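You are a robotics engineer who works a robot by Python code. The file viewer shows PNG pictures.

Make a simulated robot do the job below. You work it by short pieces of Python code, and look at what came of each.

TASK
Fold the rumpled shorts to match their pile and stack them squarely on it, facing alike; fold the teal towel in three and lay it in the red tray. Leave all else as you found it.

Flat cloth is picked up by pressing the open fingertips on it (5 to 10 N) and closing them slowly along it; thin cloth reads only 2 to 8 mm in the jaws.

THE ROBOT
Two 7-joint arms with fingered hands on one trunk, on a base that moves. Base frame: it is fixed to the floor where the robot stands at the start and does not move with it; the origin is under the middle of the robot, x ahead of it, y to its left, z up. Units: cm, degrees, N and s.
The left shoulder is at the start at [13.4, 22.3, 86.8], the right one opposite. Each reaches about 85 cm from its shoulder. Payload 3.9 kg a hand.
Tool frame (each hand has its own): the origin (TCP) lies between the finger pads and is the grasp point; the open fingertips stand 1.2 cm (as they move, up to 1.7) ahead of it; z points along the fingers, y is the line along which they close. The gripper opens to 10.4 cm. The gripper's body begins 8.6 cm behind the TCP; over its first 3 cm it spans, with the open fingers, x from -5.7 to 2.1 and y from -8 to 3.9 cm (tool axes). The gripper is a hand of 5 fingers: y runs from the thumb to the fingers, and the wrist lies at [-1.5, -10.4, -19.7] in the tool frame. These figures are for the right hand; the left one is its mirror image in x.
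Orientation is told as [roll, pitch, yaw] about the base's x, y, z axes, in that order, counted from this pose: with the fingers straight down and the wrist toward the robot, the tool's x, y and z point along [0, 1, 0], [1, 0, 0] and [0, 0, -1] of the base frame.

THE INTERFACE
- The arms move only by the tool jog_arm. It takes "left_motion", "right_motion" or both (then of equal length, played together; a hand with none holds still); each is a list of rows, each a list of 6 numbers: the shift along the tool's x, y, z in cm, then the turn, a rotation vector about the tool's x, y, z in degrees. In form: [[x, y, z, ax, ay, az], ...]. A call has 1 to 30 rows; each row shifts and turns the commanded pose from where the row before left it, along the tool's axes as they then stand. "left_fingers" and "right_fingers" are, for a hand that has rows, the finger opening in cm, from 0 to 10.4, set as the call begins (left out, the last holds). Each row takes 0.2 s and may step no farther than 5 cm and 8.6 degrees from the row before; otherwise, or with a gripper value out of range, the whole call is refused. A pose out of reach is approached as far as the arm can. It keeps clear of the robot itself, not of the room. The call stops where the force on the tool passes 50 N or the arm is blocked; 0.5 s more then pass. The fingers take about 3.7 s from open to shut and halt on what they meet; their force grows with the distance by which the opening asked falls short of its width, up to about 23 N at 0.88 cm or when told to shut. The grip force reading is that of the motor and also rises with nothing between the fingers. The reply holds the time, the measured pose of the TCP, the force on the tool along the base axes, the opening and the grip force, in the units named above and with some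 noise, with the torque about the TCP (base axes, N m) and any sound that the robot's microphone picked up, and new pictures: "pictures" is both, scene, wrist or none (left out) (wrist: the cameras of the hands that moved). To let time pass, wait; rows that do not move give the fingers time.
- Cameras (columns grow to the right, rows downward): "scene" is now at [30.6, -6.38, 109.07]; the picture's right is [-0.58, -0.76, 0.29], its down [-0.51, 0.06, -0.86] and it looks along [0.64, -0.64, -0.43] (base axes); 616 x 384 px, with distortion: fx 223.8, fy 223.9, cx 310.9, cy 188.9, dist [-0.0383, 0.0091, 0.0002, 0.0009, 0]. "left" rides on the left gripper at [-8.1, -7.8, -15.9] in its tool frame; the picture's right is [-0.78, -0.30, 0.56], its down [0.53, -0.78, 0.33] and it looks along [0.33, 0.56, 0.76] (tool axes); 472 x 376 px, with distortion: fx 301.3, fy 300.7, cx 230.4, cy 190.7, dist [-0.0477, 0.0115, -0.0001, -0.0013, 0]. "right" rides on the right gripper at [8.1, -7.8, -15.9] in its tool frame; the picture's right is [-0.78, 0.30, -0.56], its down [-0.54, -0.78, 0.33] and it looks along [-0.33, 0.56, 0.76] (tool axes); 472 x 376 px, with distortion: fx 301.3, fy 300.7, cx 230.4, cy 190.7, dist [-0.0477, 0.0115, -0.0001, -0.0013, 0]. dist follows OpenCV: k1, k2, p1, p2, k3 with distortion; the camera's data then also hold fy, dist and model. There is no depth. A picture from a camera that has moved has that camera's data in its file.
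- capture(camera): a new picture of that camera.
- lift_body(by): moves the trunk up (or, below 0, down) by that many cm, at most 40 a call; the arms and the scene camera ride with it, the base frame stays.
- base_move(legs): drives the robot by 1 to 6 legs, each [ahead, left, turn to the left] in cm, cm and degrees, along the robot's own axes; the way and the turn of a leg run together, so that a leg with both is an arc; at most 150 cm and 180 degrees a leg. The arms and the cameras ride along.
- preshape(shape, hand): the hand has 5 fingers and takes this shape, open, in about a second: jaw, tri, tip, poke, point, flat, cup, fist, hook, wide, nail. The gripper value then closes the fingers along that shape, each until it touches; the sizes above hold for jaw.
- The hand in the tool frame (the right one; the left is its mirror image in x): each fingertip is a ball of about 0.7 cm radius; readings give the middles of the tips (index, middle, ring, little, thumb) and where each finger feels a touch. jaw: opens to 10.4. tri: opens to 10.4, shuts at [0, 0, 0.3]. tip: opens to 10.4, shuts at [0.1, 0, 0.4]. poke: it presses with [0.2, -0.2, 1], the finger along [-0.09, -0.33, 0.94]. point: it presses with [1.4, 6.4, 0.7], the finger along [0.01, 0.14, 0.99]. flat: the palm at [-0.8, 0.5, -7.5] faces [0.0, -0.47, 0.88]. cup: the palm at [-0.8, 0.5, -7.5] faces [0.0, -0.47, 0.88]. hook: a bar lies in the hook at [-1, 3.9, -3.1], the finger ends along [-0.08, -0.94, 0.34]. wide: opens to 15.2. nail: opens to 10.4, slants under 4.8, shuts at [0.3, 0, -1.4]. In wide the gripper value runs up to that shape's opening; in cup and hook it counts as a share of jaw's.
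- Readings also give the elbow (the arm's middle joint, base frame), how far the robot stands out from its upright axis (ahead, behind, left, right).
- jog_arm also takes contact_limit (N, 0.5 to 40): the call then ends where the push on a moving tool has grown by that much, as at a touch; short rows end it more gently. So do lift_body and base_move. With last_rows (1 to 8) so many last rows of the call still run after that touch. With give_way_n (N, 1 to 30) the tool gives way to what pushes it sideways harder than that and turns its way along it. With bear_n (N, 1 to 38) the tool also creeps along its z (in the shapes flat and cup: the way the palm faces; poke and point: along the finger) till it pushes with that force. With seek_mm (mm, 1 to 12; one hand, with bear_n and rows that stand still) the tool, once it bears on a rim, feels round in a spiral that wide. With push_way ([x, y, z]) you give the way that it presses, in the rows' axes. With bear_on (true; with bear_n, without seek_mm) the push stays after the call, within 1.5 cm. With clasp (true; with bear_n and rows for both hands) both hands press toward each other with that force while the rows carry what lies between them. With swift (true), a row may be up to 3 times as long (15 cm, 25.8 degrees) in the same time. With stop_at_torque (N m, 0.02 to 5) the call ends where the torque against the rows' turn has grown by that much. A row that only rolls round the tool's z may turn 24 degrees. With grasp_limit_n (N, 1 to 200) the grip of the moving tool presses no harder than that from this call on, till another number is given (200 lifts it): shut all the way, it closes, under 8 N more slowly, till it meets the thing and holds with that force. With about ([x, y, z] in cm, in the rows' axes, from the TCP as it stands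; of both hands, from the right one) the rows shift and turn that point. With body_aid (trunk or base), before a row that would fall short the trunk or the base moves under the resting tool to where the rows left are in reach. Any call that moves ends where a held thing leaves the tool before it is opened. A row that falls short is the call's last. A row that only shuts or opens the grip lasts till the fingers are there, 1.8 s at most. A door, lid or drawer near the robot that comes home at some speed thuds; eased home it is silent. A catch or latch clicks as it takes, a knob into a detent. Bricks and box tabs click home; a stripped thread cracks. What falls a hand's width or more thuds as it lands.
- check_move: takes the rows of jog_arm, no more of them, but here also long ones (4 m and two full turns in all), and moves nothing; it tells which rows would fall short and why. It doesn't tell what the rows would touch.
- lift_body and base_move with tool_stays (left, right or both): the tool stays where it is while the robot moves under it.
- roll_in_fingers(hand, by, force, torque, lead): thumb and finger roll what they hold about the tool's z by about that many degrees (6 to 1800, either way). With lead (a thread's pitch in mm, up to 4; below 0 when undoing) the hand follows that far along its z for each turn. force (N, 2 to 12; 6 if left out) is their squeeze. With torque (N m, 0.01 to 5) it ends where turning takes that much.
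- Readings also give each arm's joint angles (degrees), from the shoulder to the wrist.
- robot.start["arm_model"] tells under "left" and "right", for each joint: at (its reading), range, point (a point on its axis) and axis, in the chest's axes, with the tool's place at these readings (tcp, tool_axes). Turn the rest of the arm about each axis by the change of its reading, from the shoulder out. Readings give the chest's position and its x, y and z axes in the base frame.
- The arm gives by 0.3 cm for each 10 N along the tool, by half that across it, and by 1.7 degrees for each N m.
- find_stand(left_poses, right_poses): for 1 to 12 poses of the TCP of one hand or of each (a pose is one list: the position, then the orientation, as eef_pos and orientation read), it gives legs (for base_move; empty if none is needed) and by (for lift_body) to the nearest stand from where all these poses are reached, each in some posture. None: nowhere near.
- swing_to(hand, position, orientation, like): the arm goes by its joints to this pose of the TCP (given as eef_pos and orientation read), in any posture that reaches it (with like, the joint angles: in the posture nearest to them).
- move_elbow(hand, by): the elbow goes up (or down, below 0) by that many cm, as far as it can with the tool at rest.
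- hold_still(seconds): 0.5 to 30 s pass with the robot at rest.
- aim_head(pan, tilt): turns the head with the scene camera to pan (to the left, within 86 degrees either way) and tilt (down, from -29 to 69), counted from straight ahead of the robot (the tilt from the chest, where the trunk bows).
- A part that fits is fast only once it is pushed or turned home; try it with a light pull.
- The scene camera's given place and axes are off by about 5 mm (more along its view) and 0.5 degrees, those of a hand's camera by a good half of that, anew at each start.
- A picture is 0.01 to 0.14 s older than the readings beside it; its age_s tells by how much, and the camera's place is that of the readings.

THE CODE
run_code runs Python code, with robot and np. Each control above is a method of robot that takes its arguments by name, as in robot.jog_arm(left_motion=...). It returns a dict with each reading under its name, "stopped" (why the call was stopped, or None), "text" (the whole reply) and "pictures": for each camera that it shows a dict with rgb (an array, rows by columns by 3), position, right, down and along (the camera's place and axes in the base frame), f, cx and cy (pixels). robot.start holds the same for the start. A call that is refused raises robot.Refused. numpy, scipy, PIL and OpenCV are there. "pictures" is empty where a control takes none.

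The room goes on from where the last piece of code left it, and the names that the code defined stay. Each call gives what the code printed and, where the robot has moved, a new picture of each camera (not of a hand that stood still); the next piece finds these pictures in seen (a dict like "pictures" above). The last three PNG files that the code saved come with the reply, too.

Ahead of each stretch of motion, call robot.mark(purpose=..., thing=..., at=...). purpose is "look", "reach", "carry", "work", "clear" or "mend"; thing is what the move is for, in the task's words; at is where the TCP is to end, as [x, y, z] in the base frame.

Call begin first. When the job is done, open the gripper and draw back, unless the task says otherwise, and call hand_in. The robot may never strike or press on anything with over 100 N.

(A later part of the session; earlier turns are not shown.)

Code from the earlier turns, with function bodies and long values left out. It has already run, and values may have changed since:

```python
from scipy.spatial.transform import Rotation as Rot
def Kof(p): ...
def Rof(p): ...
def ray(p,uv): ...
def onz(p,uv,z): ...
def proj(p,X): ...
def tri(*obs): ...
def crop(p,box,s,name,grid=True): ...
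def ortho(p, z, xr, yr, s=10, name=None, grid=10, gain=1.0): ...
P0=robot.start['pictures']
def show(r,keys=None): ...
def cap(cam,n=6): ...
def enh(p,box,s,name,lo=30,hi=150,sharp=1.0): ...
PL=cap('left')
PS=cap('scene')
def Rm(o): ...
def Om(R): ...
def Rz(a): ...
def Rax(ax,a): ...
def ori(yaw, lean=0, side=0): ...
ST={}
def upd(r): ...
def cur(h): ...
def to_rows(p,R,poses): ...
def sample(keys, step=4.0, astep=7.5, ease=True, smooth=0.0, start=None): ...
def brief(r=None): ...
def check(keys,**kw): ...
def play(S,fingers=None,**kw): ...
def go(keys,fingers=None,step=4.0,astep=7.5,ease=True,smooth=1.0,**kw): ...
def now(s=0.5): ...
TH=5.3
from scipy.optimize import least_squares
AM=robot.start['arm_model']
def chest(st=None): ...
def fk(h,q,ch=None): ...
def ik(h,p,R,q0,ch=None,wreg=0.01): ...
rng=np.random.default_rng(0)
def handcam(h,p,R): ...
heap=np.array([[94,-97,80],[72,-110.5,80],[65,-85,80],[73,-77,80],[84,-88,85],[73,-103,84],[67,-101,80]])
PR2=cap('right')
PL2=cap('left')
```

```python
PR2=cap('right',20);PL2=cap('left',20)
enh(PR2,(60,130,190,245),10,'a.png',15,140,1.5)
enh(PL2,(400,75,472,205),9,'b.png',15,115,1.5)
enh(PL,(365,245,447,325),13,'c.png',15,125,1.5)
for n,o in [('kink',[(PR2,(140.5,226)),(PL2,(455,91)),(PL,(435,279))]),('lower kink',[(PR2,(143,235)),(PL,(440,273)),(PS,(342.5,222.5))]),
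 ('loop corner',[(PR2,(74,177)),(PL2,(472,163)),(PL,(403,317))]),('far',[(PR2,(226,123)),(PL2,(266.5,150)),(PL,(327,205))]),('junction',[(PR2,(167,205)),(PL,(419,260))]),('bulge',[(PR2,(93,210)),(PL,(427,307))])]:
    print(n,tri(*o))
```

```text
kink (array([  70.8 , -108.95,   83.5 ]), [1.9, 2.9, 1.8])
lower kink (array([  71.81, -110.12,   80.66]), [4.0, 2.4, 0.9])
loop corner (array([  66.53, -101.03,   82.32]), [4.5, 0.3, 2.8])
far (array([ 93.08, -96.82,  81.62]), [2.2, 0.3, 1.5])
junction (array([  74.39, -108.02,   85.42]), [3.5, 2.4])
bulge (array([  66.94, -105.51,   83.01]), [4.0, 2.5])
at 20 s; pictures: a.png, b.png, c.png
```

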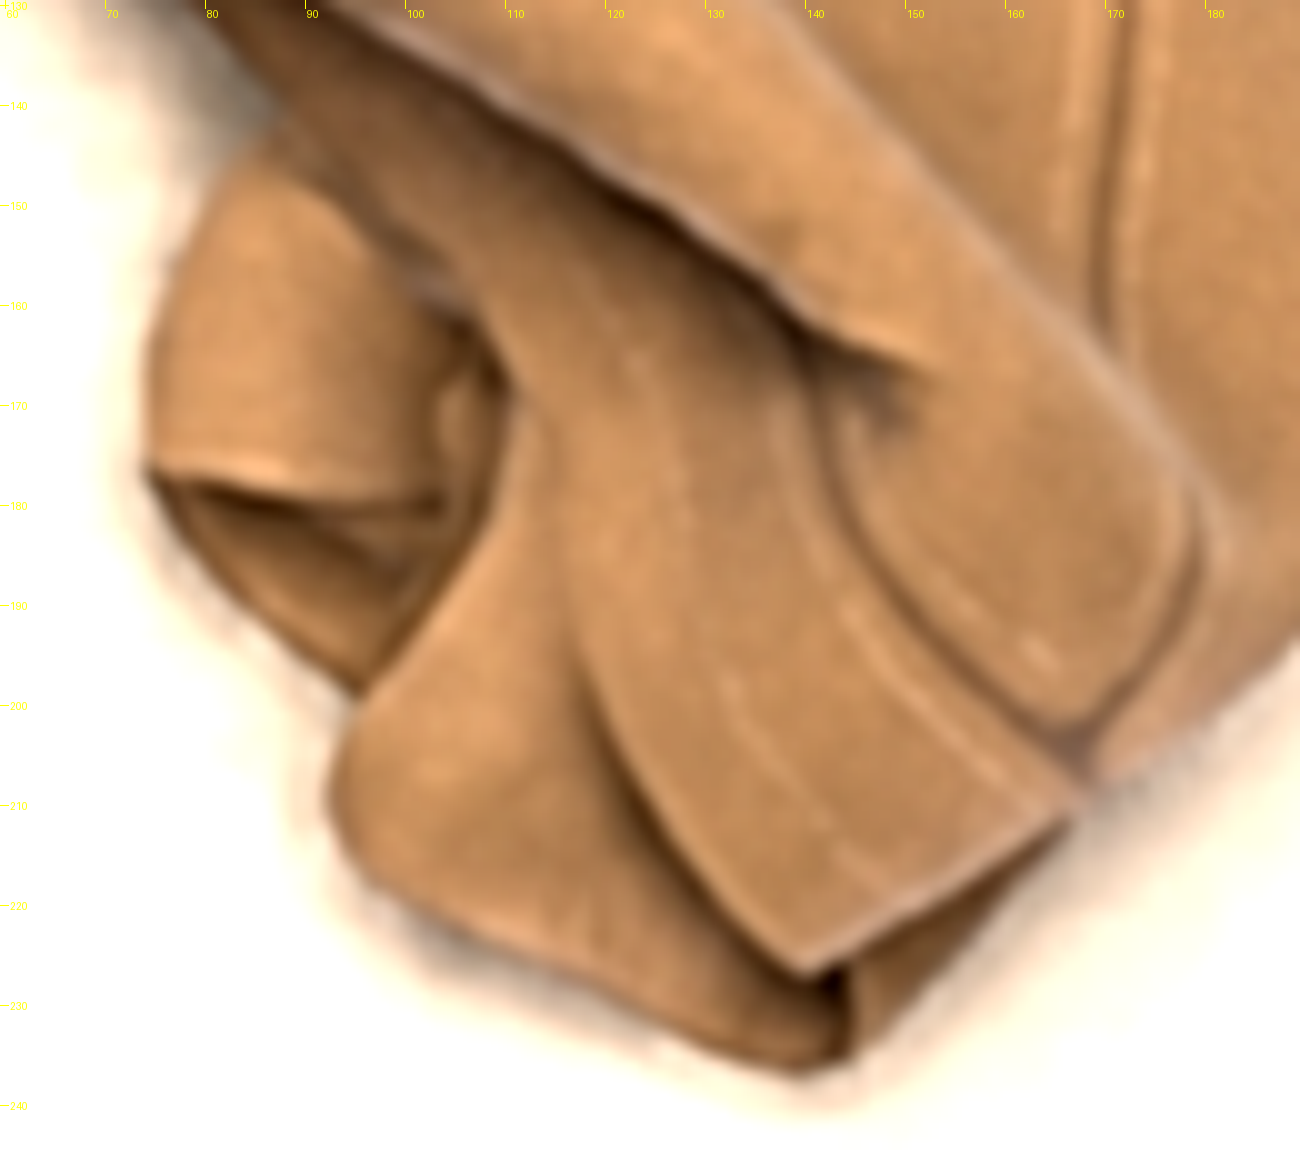

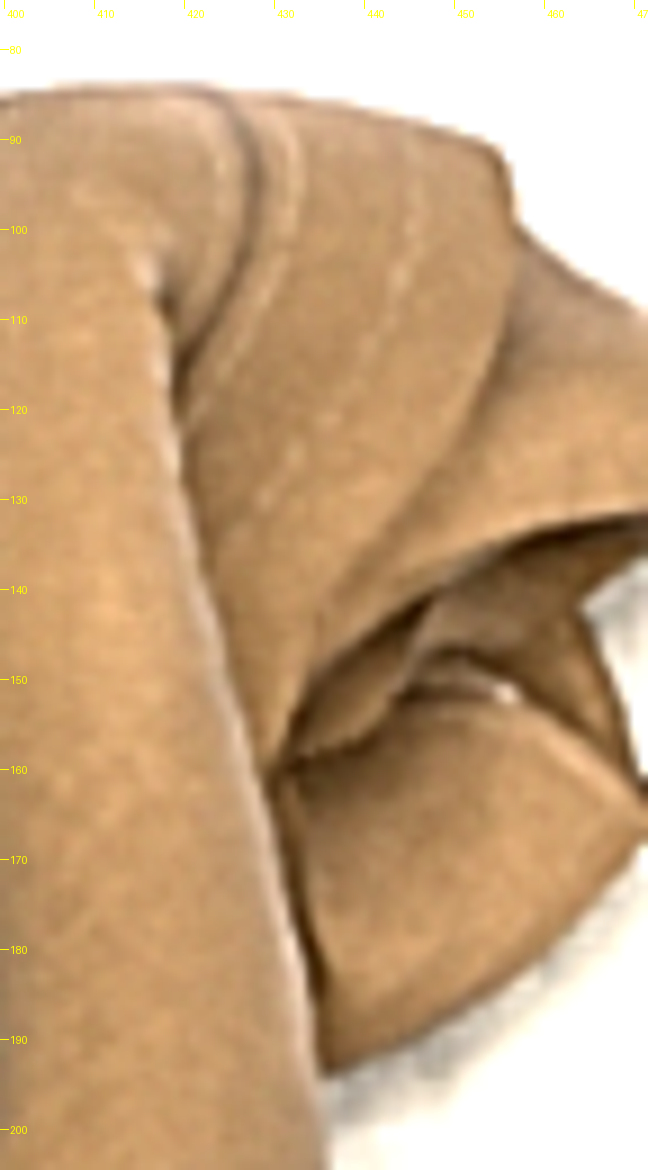

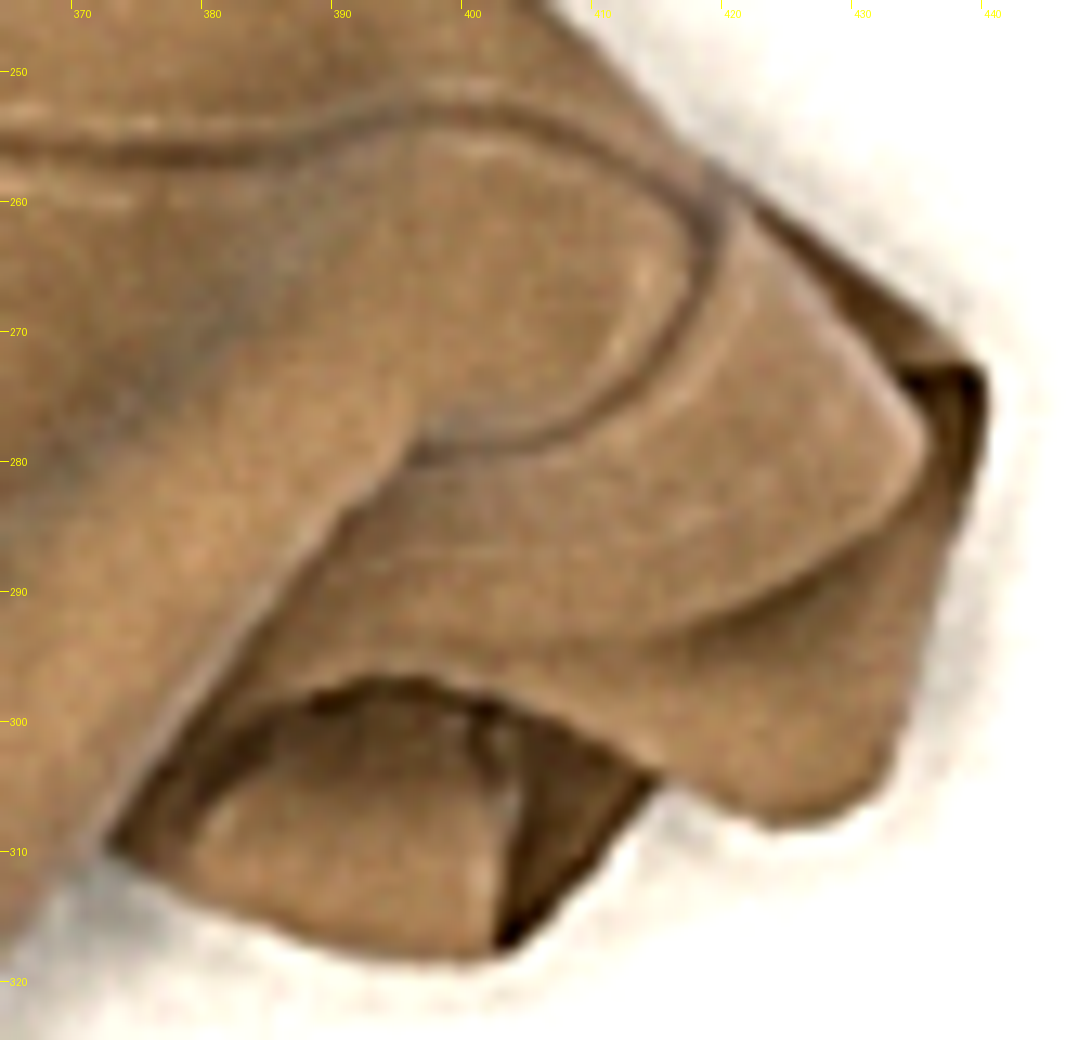

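```python
robot.mark(purpose="reach",thing="rumpled shorts (waistband)",at=[70.3,-107.5,81.6])
r=go({'right':[([70.2,-107.7,92],ori(55)),([70.3,-107.5,86.5],ori(55))]},fingers={'right':7})
brief()
r=go({'right':[([70.3,-107.5,80.8],ori(55))]},step=0.6,ease=False,contact_limit=6)
print(r['text'])
```

```text
t 21.9 stopped None
  left [74.97, -82.89, 104.04] [-0.1, -0.1, -37.8] F [-0.2, 0.0, -0.2] w 6.99 g 0.0 J [82.1, 45.3, -74.6, 108.6, 74.5, -65.5, 20.6] elb [49.6, -51.4, 118.4]
  right [70.23, -107.41, 86.48] [0.3, -0.1, 55.1] F [0.0, 0.1, 0.4] w 7.06 g 0.0 J [58.6, 54.2, -80.2, 115.2, 57.0, -46.8, 15.4] elb [51.7, -143.5, 110.8]
STOP stopped in row 9 (right hand): the force on the tool changed by as much as was asked; the commanded pose now lies on the row's line, as far along as the tool got
clock: 24.5
left_eef_pos: [74.97, -82.9, 104.02]
left_orientation: [-0.1, -0.1, -37.9]
left_ft_force: [-0.1, -0.1, -0.2]
left_torque: [0.0, -0.02, 0.01]
left_gripper_width: 6.99
left_grip_force: 0.1
left_shape: jaw
left_fingertips: [[-0.61, 4.09, 0.37], [1.17, 4.16, 0.35], [2.75, 4.33, 0.14], [4.25, 4.52, -1.33], [0.08, -4.26, 0.31]]
left_joint angles: [82.1, 45.2, -74.6, 108.6, 74.5, -65.5, 20.6]
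left_elbow: [49.6, -51.4, 118.4]
right_eef_pos: [70.34, -107.36, 82.68]
right_orientation: [0.1, -0.8, 55.2]
right_ft_force: [-0.6, -0.4, 3.2]
right_torque: [0.14, -0.09, 0.02]
right_gripper_width: 6.92
right_grip_force: 0.1
right_shape: jaw
right_fingertips: [[0.58, 4.1, 0.43], [-1.18, 4.24, 0.41], [-2.74, 4.25, 0.0], [-4.33, 4.43, -1.3], [0.06, -4.3, 0.3]]
right_joint angles: [54.1, 52.7, -81.0, 111.3, 52.9, -42.0, 14.5]
right_elbow: [51.3, -143.0, 109.0]
right joints allow a turn about the tool's z of: [150.0, -190.0]
trunk travel left (down, up): [-33.0, 6.1]
robot x, y, heading: [28.12, -97.6, 5.6]
stands out: [55.0, 35.0, 51.0, 54.0]
chest position: [25.73, -98.09, 121.57]
chest axes: [[0.9955, 0.0938, -0.0162], [-0.0938, 0.9956, 0.0002], [0.0162, 0.0013, 0.9999]]
head pan, tilt: [-8.1, 50.0]
stopped in row 9 (right hand): the force on the tool changed by as much as was asked; the commanded pose now lies on the row's line, as far along as the tool got
at 25 s; pictures: scene, right
```

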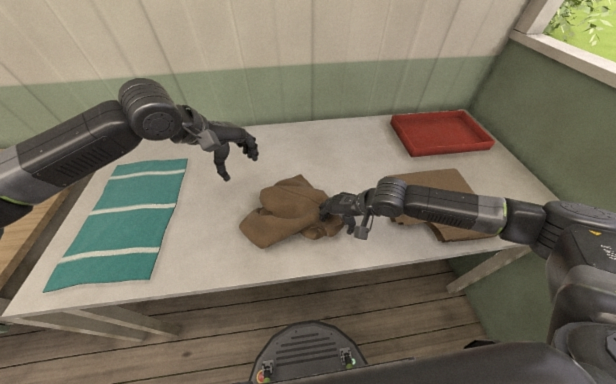

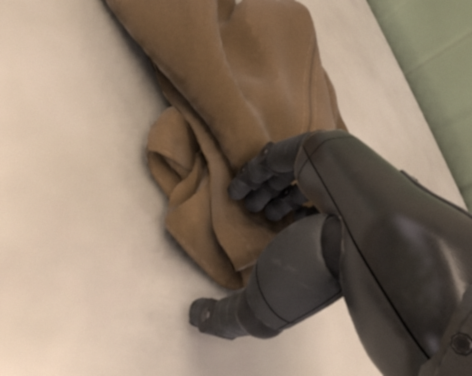

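```python
Z6=[0,0,0,0,0,0]
r=upd(robot.jog_arm(right_motion=[Z6]*14,right_fingers=0,bear_n=5))
print(r['text'])
```

```text
clock: 30.9
left_eef_pos: [74.93, -82.87, 104.05]
left_orientation: [-0.1, -0.1, -37.9]
left_ft_force: [-0.2, -0.1, -0.1]
left_mean force: [-0.15, -0.08, -0.15]
left_torque: [0.0, -0.03, 0.01]
left_gripper_width: 6.99
left_grip_force: 0.0
left_shape: jaw
left_fingertips: [[-0.61, 4.09, 0.37], [1.17, 4.16, 0.35], [2.75, 4.33, 0.14], [4.25, 4.52, -1.33], [0.08, -4.26, 0.31]]
left_joint angles: [82.1, 45.2, -74.6, 108.6, 74.5, -65.5, 20.6]
left_elbow: [49.6, -51.4, 118.4]
right_eef_pos: [70.3, -107.32, 82.2]
right_orientation: [-0.2, -0.3, 55.1]
right_ft_force: [0.3, 1.1, 4.9]
right_mean force: [0.15, 1.35, 4.74]
right_torque: [0.03, -0.07, 0.04]
right_gripper_width: 0.0
right_grip_force: 23.5
right_shape: jaw
right_fingertips: [[0.58, 0.56, 0.5], [-1.35, 0.09, 0.4], [-2.69, 0.01, -0.03], [-4.32, 0.2, -1.26], [0.0, -0.72, 0.44]]
right_joint angles: [53.8, 52.1, -81.1, 110.9, 52.0, -42.4, 14.8]
right_elbow: [51.4, -142.8, 108.7]
right joints allow a turn about the tool's z of: [100.0, -190.0]
trunk travel left (down, up): [-33.0, 6.1]
robot x, y, heading: [28.12, -97.6, 5.6]
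stands out: [55.0, 35.0, 51.0, 54.0]
chest position: [25.69, -98.07, 121.57]
chest axes: [[0.9955, 0.0938, -0.0159], [-0.0938, 0.9956, -0.0001], [0.0158, 0.0016, 0.9999]]
head pan, tilt: [-8.1, 50.0]
at 31 s; pictures: scene, right
```

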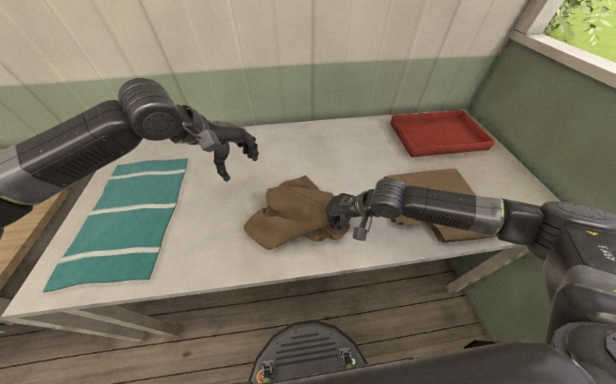

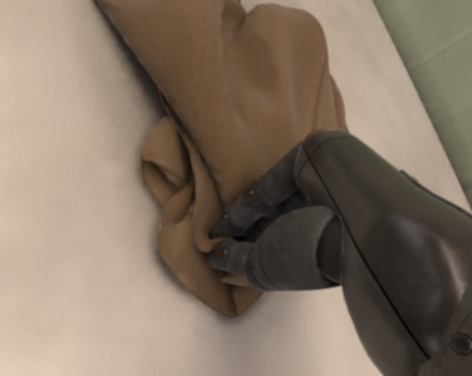

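```python
robot.mark(purpose="work",thing="rumpled shorts (lift to open them out)",at=[76,-106,112])
check({'right':[([71,-107.3,88],ori(55)),([76,-106,112],ori(50,15)),([78,-102,138],ori(40,50))]})
r=go({'right':[([71,-107.3,88],ori(55)),([76,-106,112],ori(50,15))]},step=[2,3.5])
brief()
```

```text
16 rows: every row is in reach
right fingertips at the last pose, as now bent (base frame): [[78.3, -101.0, 137.8], [79.3, -102.7, 137.6], [79.9, -104.0, 137.8], [80.3, -105.7, 138.7], [78.1, -102.0, 137.0]]
t 35.1 stopped None
  left [74.95, -82.91, 104.04] [-0.1, -0.1, -37.9] F [-0.2, 0.0, -0.1] w 6.99 g 0.1 J [82.1, 45.3, -74.5, 108.7, 74.6, -65.6, 20.7] elb [49.6, -51.4, 118.4]
  right [76.08, -106.04, 111.79] [0.2, -14.4, 50.0] F [-0.1, 0.2, -1.5] w 0.0 g 23.6 J [80.4, 55.4, -63.6, 116.8, 78.4, -58.8, 17.6] elb [53.9, -143.9, 118.7]
at 35 s; pictures: scene, right
```

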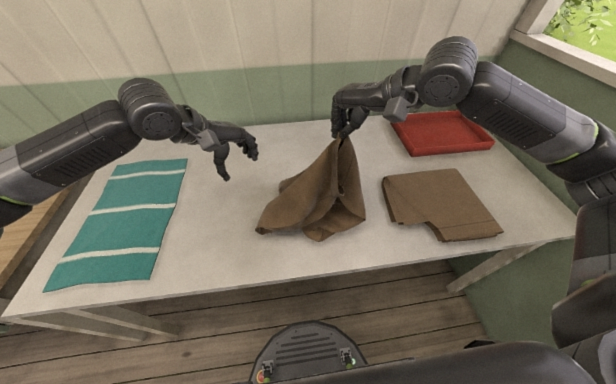

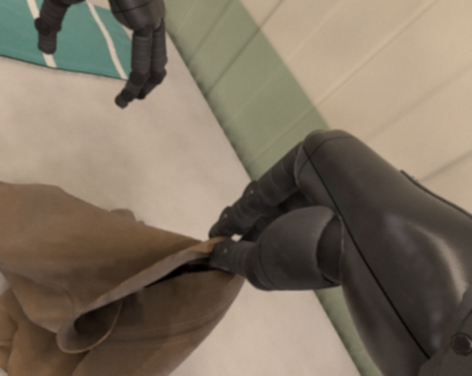

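```python
PR3=cap('right',10);PL3=cap('left',10);PS3=cap('scene',10)
enh(PR3,(0,160,270,376),5,'a.png',10,130)
enh(PL3,(200,0,472,300),4,'b.png',10,125)
enh(PS3,(245,120,385,255),9,'c.png',10,140)
```

```text
at 36 s; pictures: a.png, b.png, c.png
```

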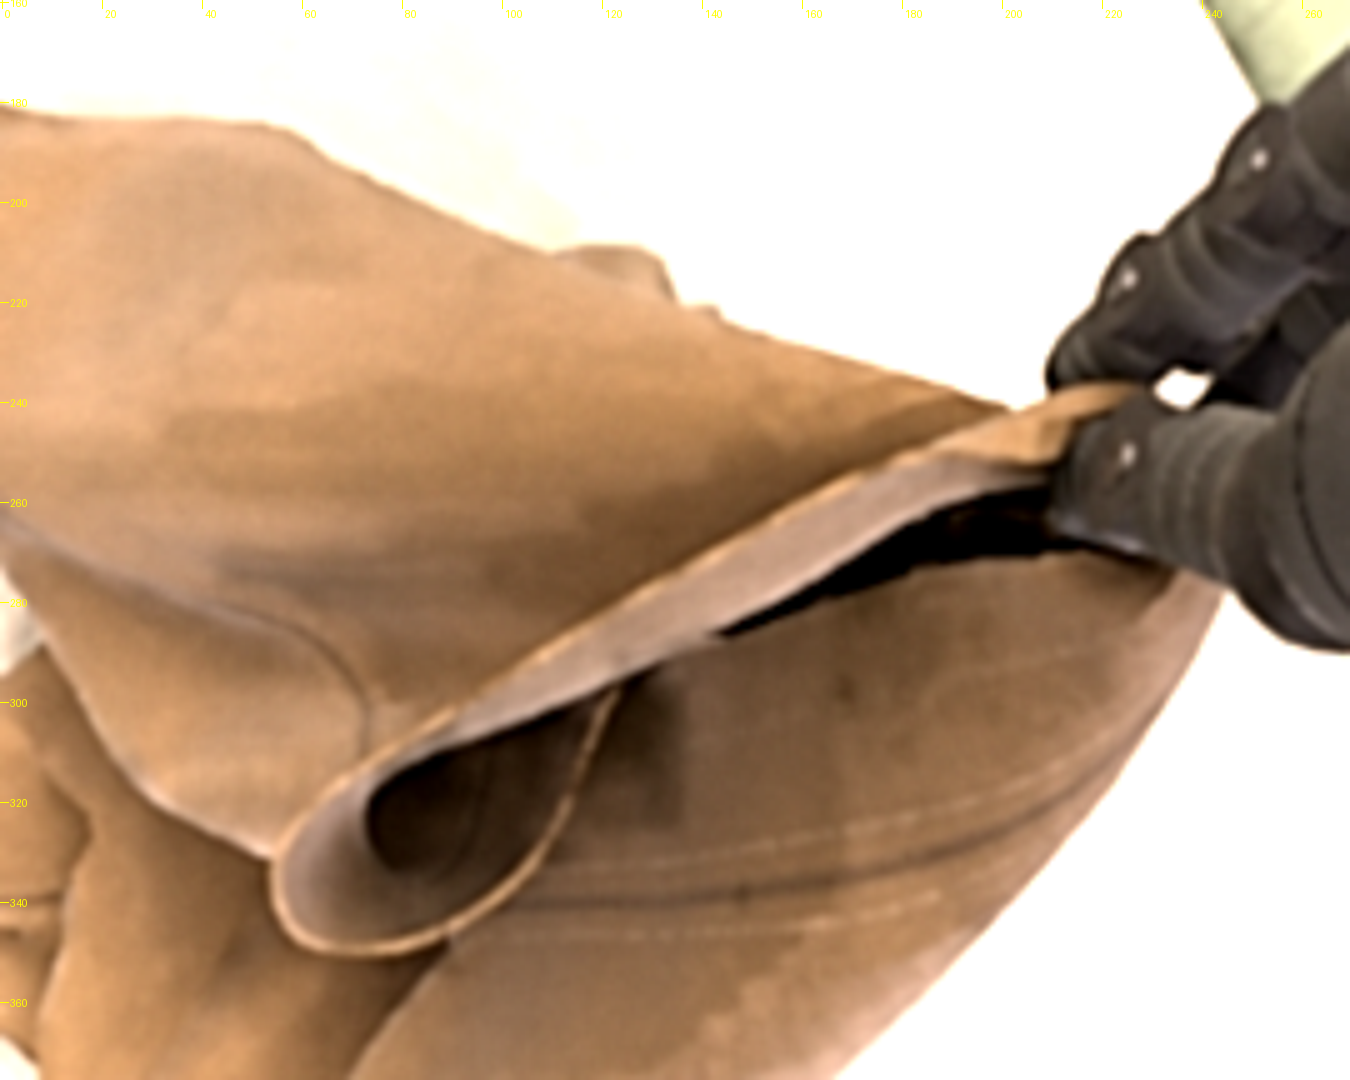

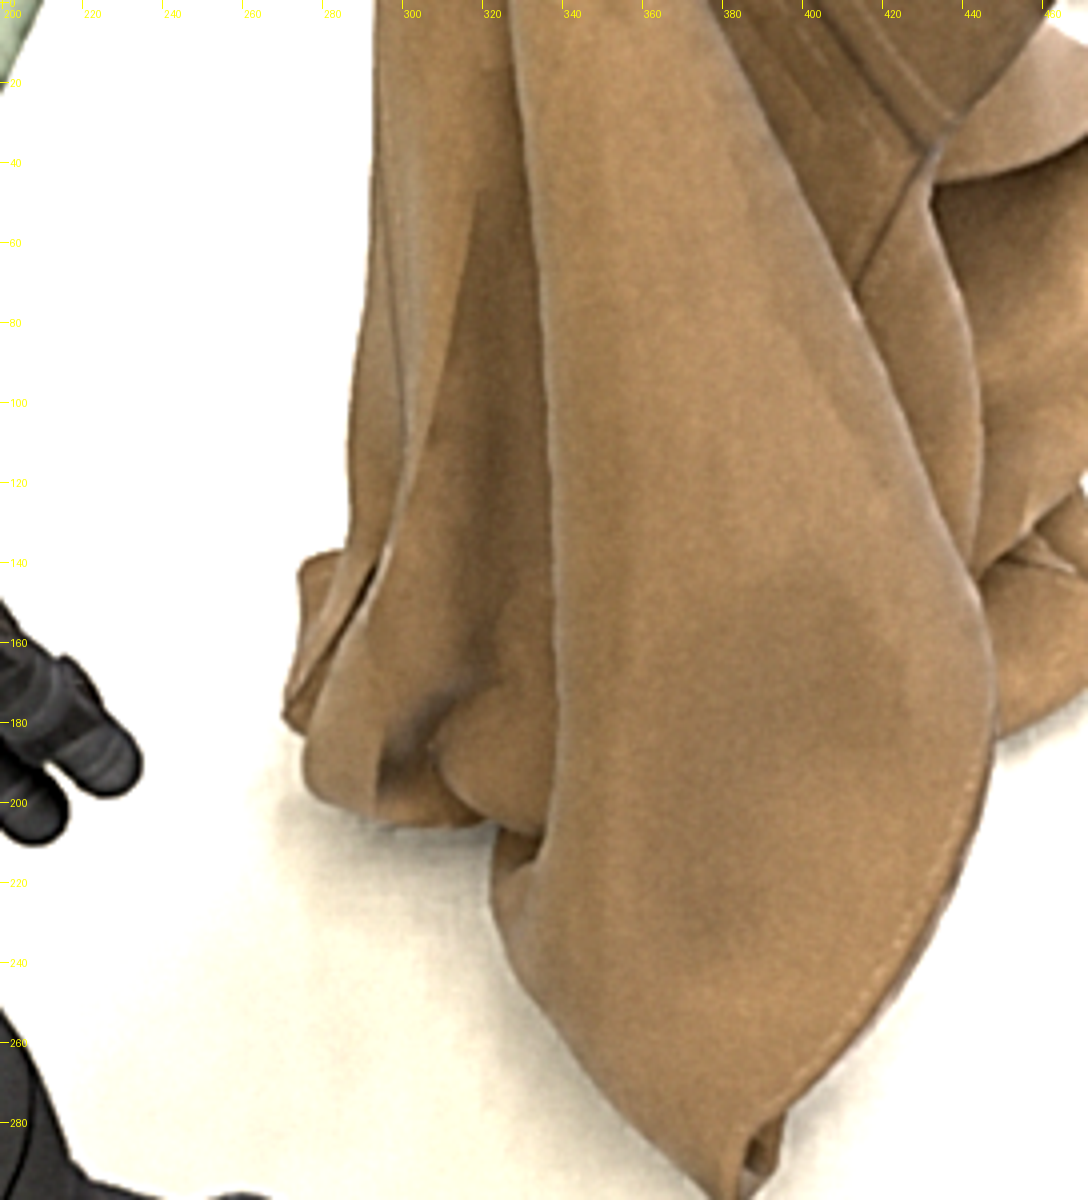

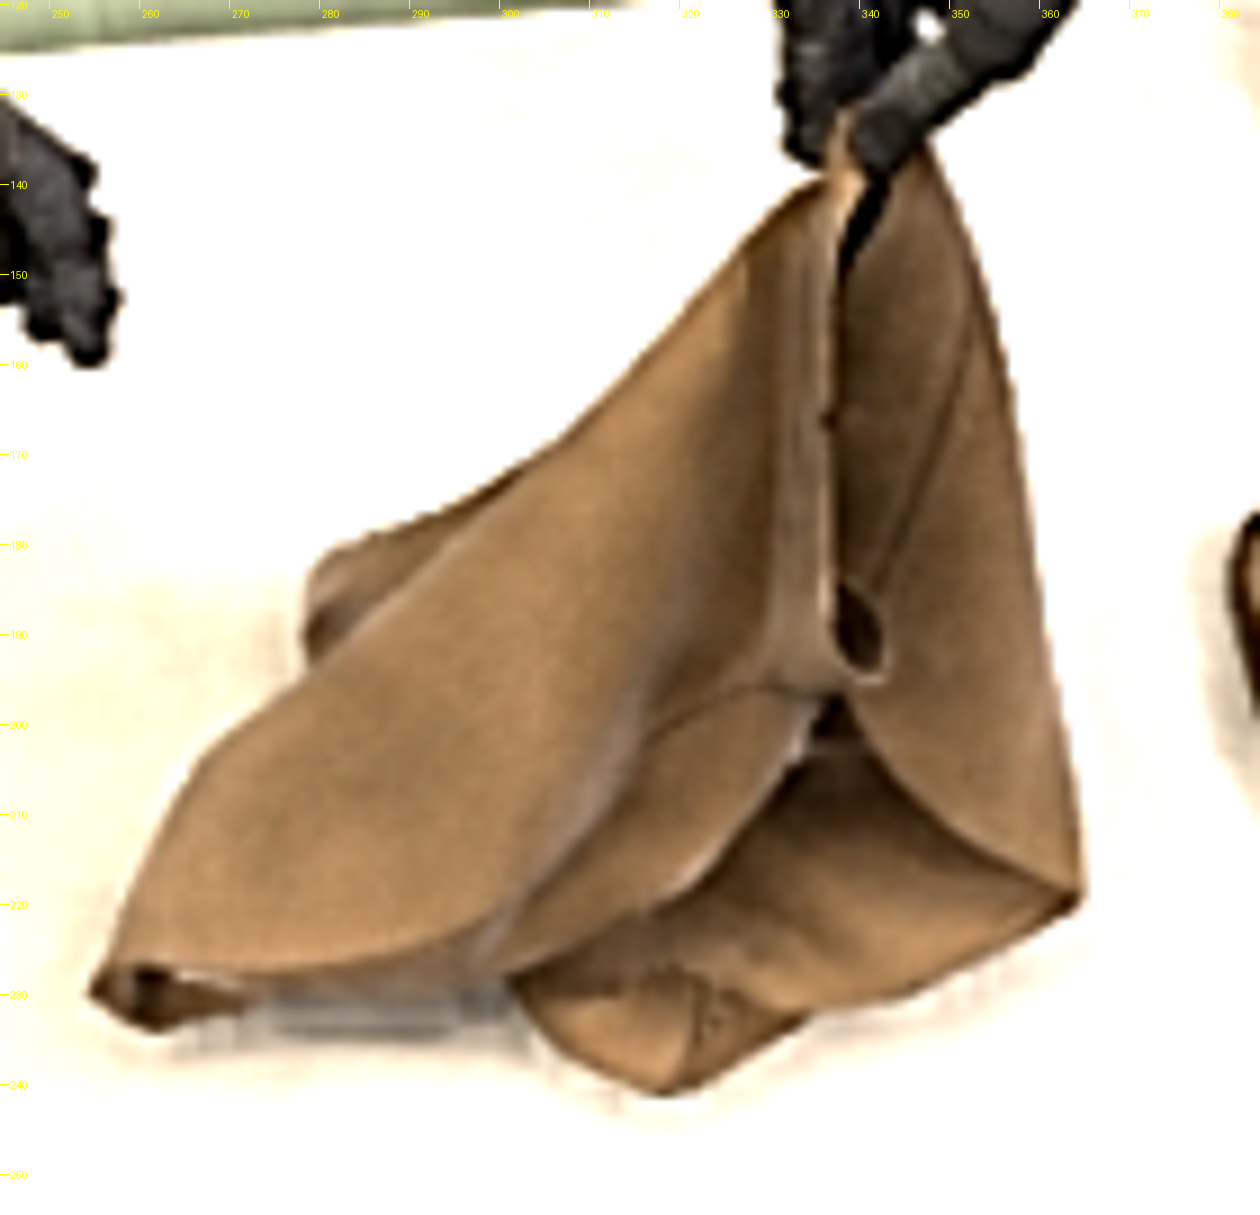

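```python
K={'right':[([80,-102,138],ori(45,45))],'left':[([72,-80,116],ori(-55,40))]}
check(K)
c=handcam('left',*K['left'][0]); print(c['position'],proj(c,[[80,-102,138],[78,-102,120],[80,-102,100],[80,-102,85]]))
robot.mark(purpose="work",thing="rumpled shorts (lift to open them out)",at=[80,-102,138])
r=go(K,step=3.5)
r=upd(robot.aim_head(pan=-8,tilt=35))
brief()
PR4=cap('right',6);PL4=cap('left',6);PS4=cap('scene',10)
```

```text
9 rows: every row is in reach
left fingertips at the last pose, as now bent (base frame): [[73.4, -83.2, 118.4], [74.8, -82.3, 118.4], [76.0, -81.2, 118.8], [77.0, -79.7, 119.9], [70.2, -77.5, 113.0]]
right fingertips at the last pose, as now bent (base frame): [[80.0, -101.1, 138.0], [81.1, -102.7, 137.8], [81.8, -104.0, 138.0], [82.4, -105.6, 139.0], [79.8, -102.1, 137.3]]
[ 56.08 -71.49 123.12] [[179.2  -32.28]
 [285.86  91.17]
 [358.36 217.98]
 [408.04 290.04]]
t 41.0 stopped None
  left [71.92, -80.12, 116.04] [-0.1, -39.8, -54.7] F [-0.1, 0.4, 0.2] w 6.99 g 0.0 J [64.8, 67.4, -52.9, 117.5, 112.8, -31.9, -25.4] elb [37.8, -44.8, 116.5]
  right [79.91, -102.08, 137.96] [-0.1, -45.2, 45.0] F [0.1, 0.3, -2.2] w 0.0 g 23.0 J [95.9, 45.6, -50.9, 106.2, 72.3, -54.1, 27.5] elb [57.5, -139.9, 124.9]
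at 49 s; pictures: scene, right, left
```

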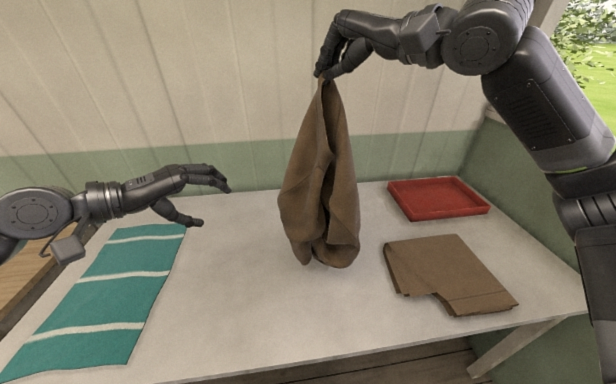

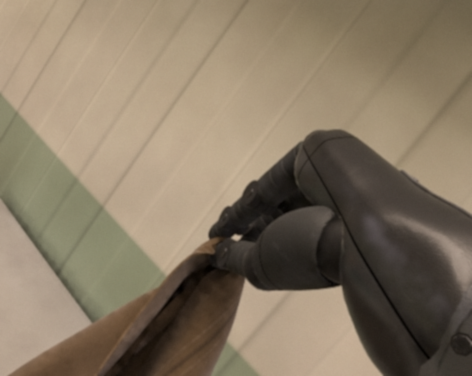

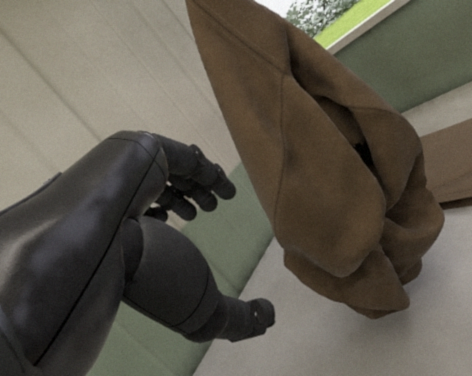

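```python
PL4=cap('left',16);PS4=cap('scene',16)
enh(PL4,(170,0,472,330),4,'b.png',5,95)
enh(PS4,(255,60,385,280),6,'c.png',10,120)
```

```text
at 49 s; pictures: b.png, c.png
```

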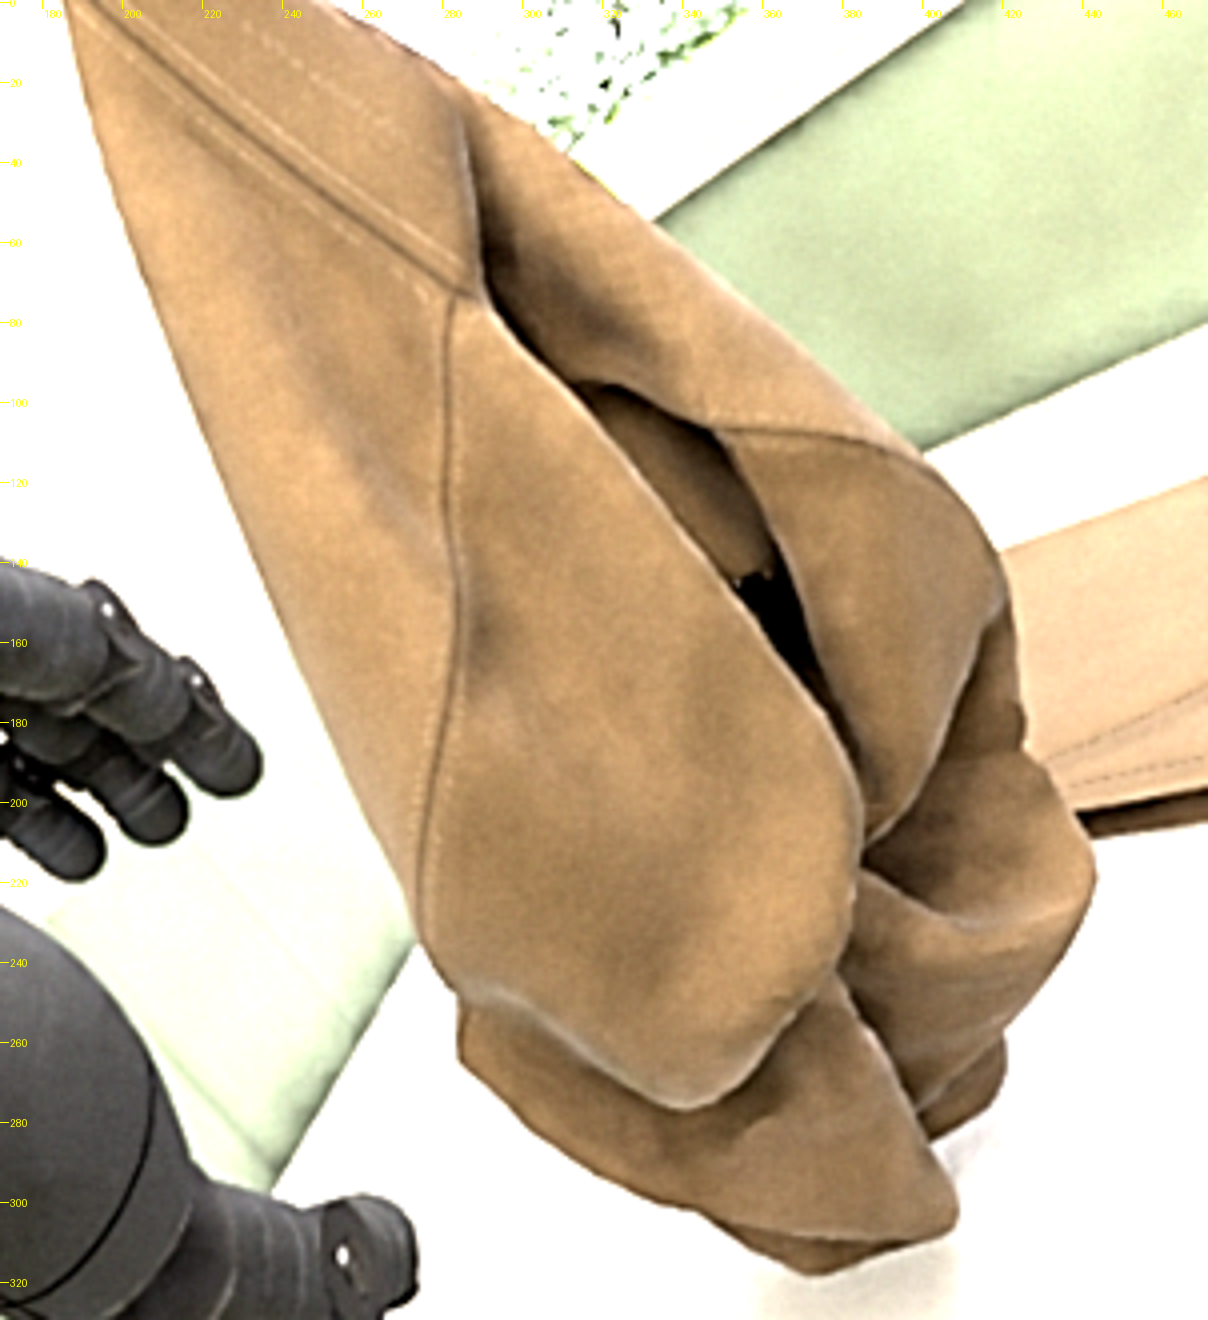

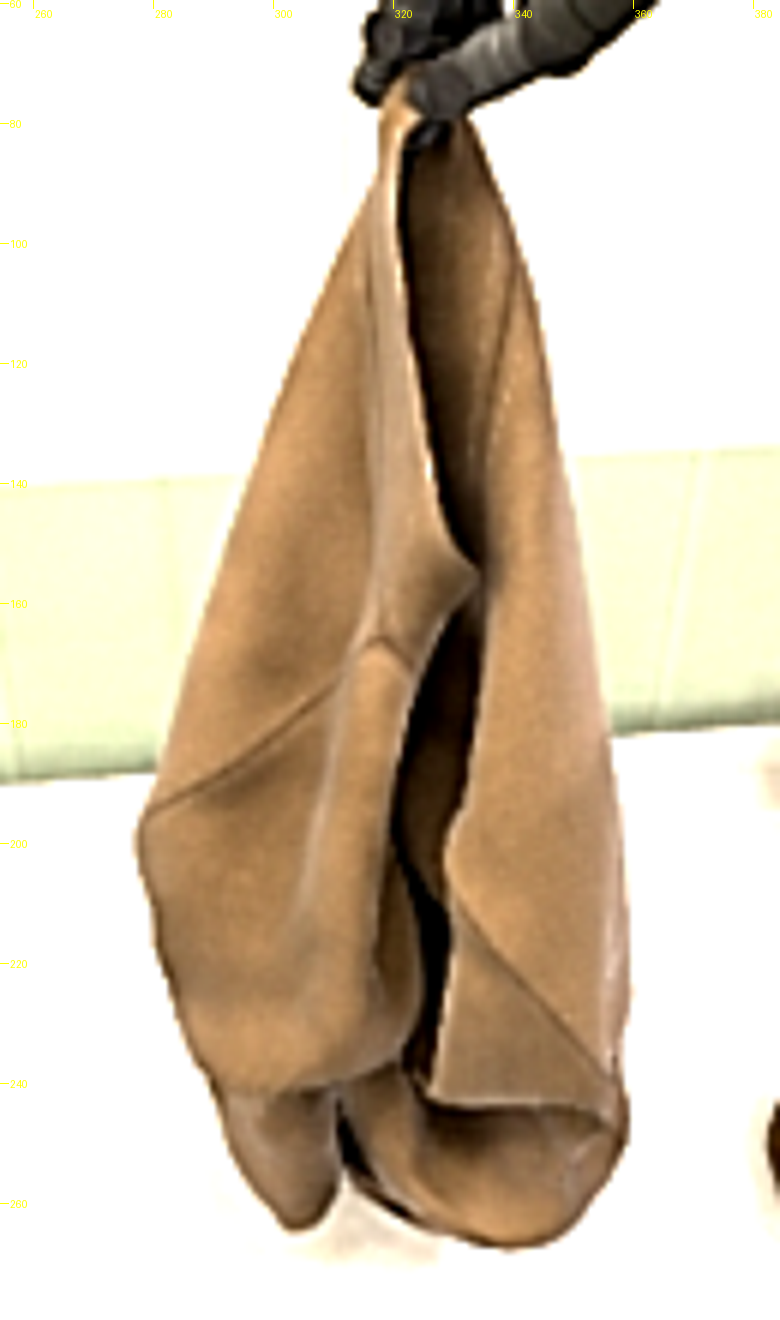

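```python
print(tri((PL4,(283,73)),(PS4,(317,166))))
print(tri((PL4,(284,22)),(PS4,(333.5,155))))
print(tri((PL4,(274,222)),(PS4,(278,196))))
print(tri((PL4,(347,106)),(PS4,(329,208))))
print(tri((PL4,(385,215)),(PS4,(326,242))))
print(tri((PL4,(420,148)),(PS4,(357,245))))
print(tri((PL4,(408,303)),(PS4,(305,264))))
print(tri((PL3,(432,37)),(PS3,(330,196))))
PR4=cap('right',10)
enh(PR4,(0,200,280,376),5,'a.png',5,110)
```

```text
(array([  76.31, -101.31,  121.66]), [1.9, 1.0])
(array([  74.16, -103.99,  125.53]), [5.2, 3.1])
(array([ 82.8 , -92.08, 108.96]), [1.0, 0.5])
(array([  73.05, -103.66,  113.99]), [6.9, 3.6])
(array([  77.52, -104.31,   97.63]), [3.0, 1.5])
(array([  71.88, -110.9 ,  102.66]), [2.8, 1.5])
(array([ 78.55, -98.56,  86.29]), [0.5, 0.2])
(array([  71.02, -105.11,   95.99]), [4.6, 1.5])
at 49 s; pictures: a.png
```

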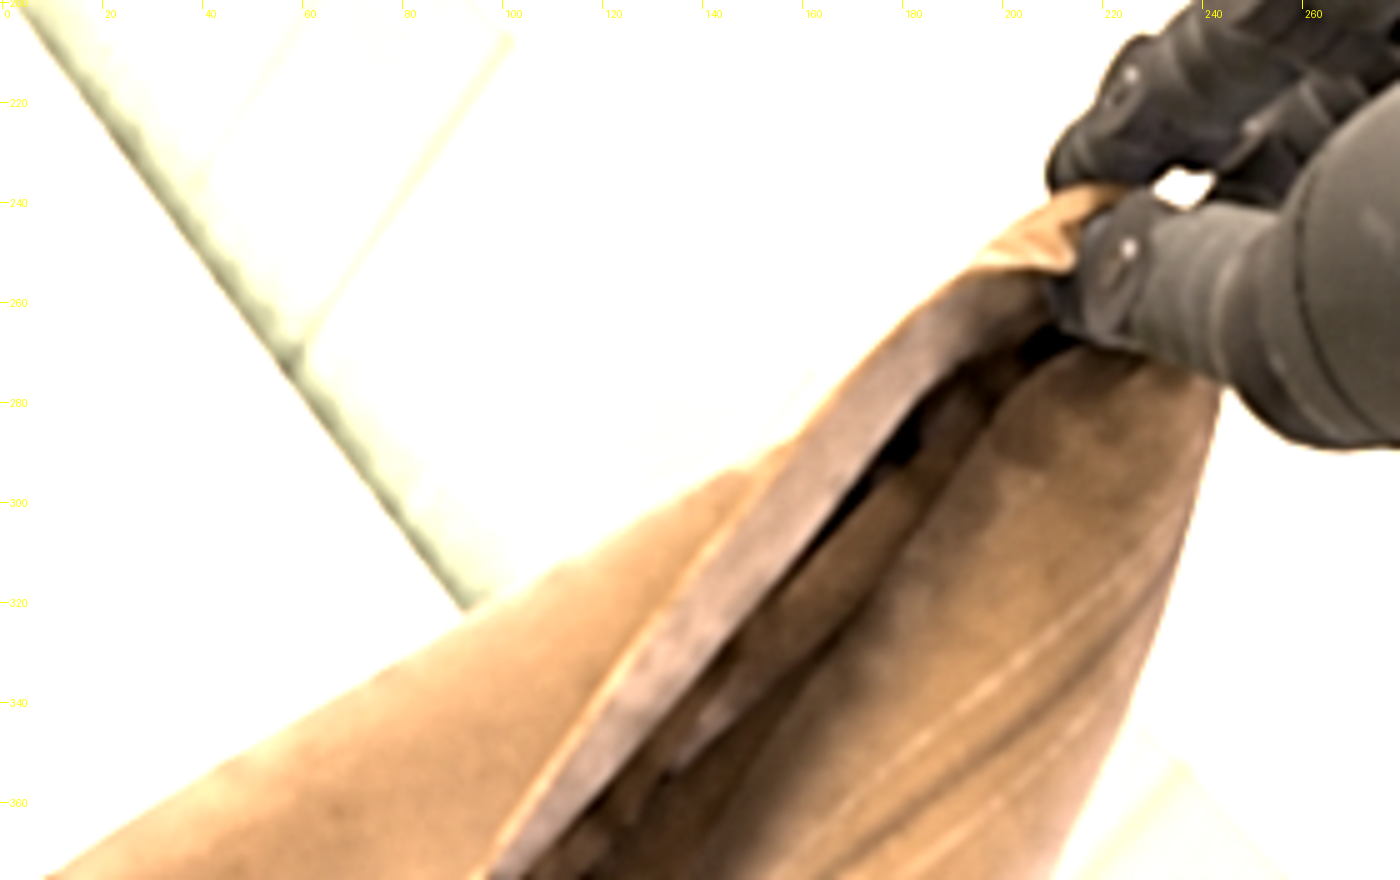

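```python
def shake_pose(h,head,tilt=0,roll=0):
    # fingers (tool z) level toward heading, tilted down by tilt; jaws close sideways
    z=np.array([1,0,0.]); y=np.array([0,1,0.]) if h=='left' else np.array([0,-1,0.])
    R=np.c_[np.cross(y,z),y,z]
    return Rz(head)@Rax([0,1,0],tilt)@Rax([1,0,0],roll)@R
qR=ST['right_joint angles'];qL=ST['left_joint angles']
for p,y,l in(([84,-102,137],-15,45),([84,-106,137],-15,30),([84,-110,137],-25,30),([84,-106,137],-35,45),([84,-106,137],0,45)):
    q,e=ik('right',np.array(p,float),ori(y,l),qR); pts=fk('right',q)[2]; print('R',p,y,l,q.round(0),round(e,2),pts[3].round(0),pts[5].round(0))
for p,hd,t in(([79,-102,121],-20,13),([79,-102,121],-35,13),([79,-102,121],0,13),([79,-102,121],-20,30)):
    q,e=ik('left',np.array(p,float),shake_pose('left',hd,t),qL); pts=fk('left',q)[2]; print('L',p,hd,t,q.round(0),round(e,2),pts[3].round(0),pts[5].round(0))
```

```text
R [84, -102, 137] -15 45 [131.  21. -99.  99.  46. -96.  89.] 0.0 [  56. -127.  142.] [ 63. -98. 144.]
R [84, -106, 137] -15 30 [133.  26. -96.  92.  61. -93.  79.] 0.0 [  55. -130.  142.] [  65. -103.  149.]
R [84, -110, 137] -25 30 [ 136.   27. -102.   91.   63.  -97.   83.] 0.0 [  54. -130.  143.] [  66. -103.  149.]
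R [84, -106, 137] -35 45 [ 139.   13. -113.   90.   57. -104.   98.] 0.0 [  54. -123.  145.] [ 66. -95. 144.]
R [84, -106, 137] 0 45 [119.  38. -82. 109.  40. -84.  74.] 0.0 [  57. -136.  135.] [  63. -108.  144.]
L [79, -102, 121] -20 13 [ 48. -19. -51. 104. 134. 102. -57.] 0.0 [ 52. -85. 102.] [  57. -105.  124.]
L [79, -102, 121] -35 13 [ 46. -12. -47. 113. 150.  93. -64.] 0.0 [ 51. -82. 100.] [ 57. -99. 124.]
L [79, -102, 121] 0 13 [ 56. -23. -57.  88. 127. 115. -46.] 1.02 [ 53. -87. 105.] [  59. -111.  123.]
L [79, -102, 121] -20 30 [ 57. -23. -46.  98. 144. 115. -69.] 0.08 [ 54. -87. 106.] [  59. -106.  129.]
at 49 s; pictures: none, as the robot has not moved
```

```python
def margin(h,q):
    rg=np.array(AM[h]['range']); return np.minimum(q-rg[:,0],rg[:,1]-q).min()
for x in(80,86):
  for y in(-92,-98):
    for rot in(-55,-70,-85):
        qr,e=ik('right',np.array([x,y,137.]),ori(45+rot,45),qR)
        off=Rz(rot)@np.array([-4,0.3,-15.5])
        out=[]
        for extra in(0,-20):
            ql,e2=ik('left',np.array([x,y,137.])+off,shake_pose('left',41+rot+extra,13),[48,-10,-51,104,134,90,-57])
            out+= [ql.round(0).tolist(),round(e2,1),round(margin('left',ql))]
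        print(x,y,rot,qr.round(0),round(e,1),round(margin('right',qr)),out)
```

```text
80 -92 -55 [135.   8. -99.  94.  52. -96.  95.] 0.0 19 [[40.0, -12.0, -38.0, 121.0, 132.0, 99.0, -72.0], np.float64(0.0), 11, [38.0, -5.0, -28.0, 129.0, 160.0, 91.0, -81.0], np.float64(0.0), 4]
80 -92 -70 [ 140.   -3. -107.   81.   62. -103.   99.] 0.0 12 [[39.0, -6.0, -30.0, 127.0, 154.0, 92.0, -78.0], np.float64(0.0), 10, [33.0, -23.0, -12.0, 128.0, 164.0, 84.0, -108.0], np.float64(2.4), 0]
80 -92 -85 [ 139.  -14. -112.   64.   67. -111.   98.] 0.0 4 [[33.0, -23.0, -11.0, 126.0, 164.0, 81.0, -107.0], np.float64(1.1), 0, [35.0, -23.0, -12.0, 126.0, 164.0, 86.0, -109.0], np.float64(6.8), 0]
80 -98 -55 [135.  18. -98. 103.  50. -96.  93.] 0.0 19 [[43.0, -16.0, -45.0, 113.0, 129.0, 103.0, -66.0], np.float64(0.0), 7, [41.0, -8.0, -37.0, 124.0, 153.0, 93.0, -73.0], np.float64(0.0), 11]
80 -98 -70 [ 142.    7. -109.   93.   61. -102.  101.] 0.0 13 [[42.0, -10.0, -39.0, 121.0, 147.0, 94.0, -71.0], np.float64(0.0), 13, [32.0, -23.0, -19.0, 125.0, 164.0, 80.0, -102.0], np.float64(0.9), 0]
80 -98 -85 [ 144.   -5. -116.   79.   70. -108.  103.] 0.0 7 [[35.0, -17.0, -22.0, 123.0, 164.0, 81.0, -93.0], np.float64(0.0), 0, [33.0, -23.0, -19.0, 123.0, 164.0, 80.0, -103.0], np.float64(5.3), 0]
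86 -92 -55 [126.   7. -94.  83.  42. -92.  86.] 0.0 23 [[46.0, -10.0, -35.0, 109.0, 138.0, 94.0, -66.0], np.float64(0.0), 13, [42.0, -4.0, -25.0, 117.0, 163.0, 83.0, -78.0], np.float64(0.0), 1]
86 -92 -70 [ 130.   -4. -102.   70.   49. -100.   90.] 0.0 15 [[44.0, -5.0, -27.0, 114.0, 157.0, 84.0, -74.0], np.float64(0.0), 7, [38.0, -23.0, -8.0, 116.0, 164.0, 76.0, -106.0], np.float64(2.8), 0]
86 -92 -85 [ 126.  -16. -103.   49.   47. -109.   86.] 0.0 6 [[38.0, -23.0, -7.0, 114.0, 164.0, 74.0, -105.0], np.float64(1.5), 0, [40.0, -23.0, -8.0, 113.0, 164.0, 77.0, -108.0], np.float64(7.2), 0]
86 -98 -55 [126.  17. -94.  93.  42. -92.  85.] 0.0 23 [[50.0, -14.0, -42.0, 102.0, 136.0, 97.0, -59.0], np.float64(0.0), 9, [45.0, -7.0, -34.0, 112.0, 157.0, 85.0, -70.0], np.float64(0.0), 7]
86 -98 -70 [ 132.    6. -105.   82.   50.  -99.   93.] 0.0 16 [[47.0, -8.0, -36.0, 109.0, 152.0, 86.0, -67.0], np.float64(0.0), 12, [37.0, -23.0, -15.0, 112.0, 164.0, 73.0, -100.0], np.float64(1.5), 0]
86 -98 -85 [ 133.   -5. -111.   66.   57. -107.   94.] 0.0 8 [[38.0, -23.0, -14.0, 110.0, 164.0, 72.0, -100.0], np.float64(0.1), 0, [38.0, -23.0, -15.0, 110.0, 164.0, 72.0, -102.0], np.float64(5.9), 0]
at 49 s; pictures: none, as the robot has not moved
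```

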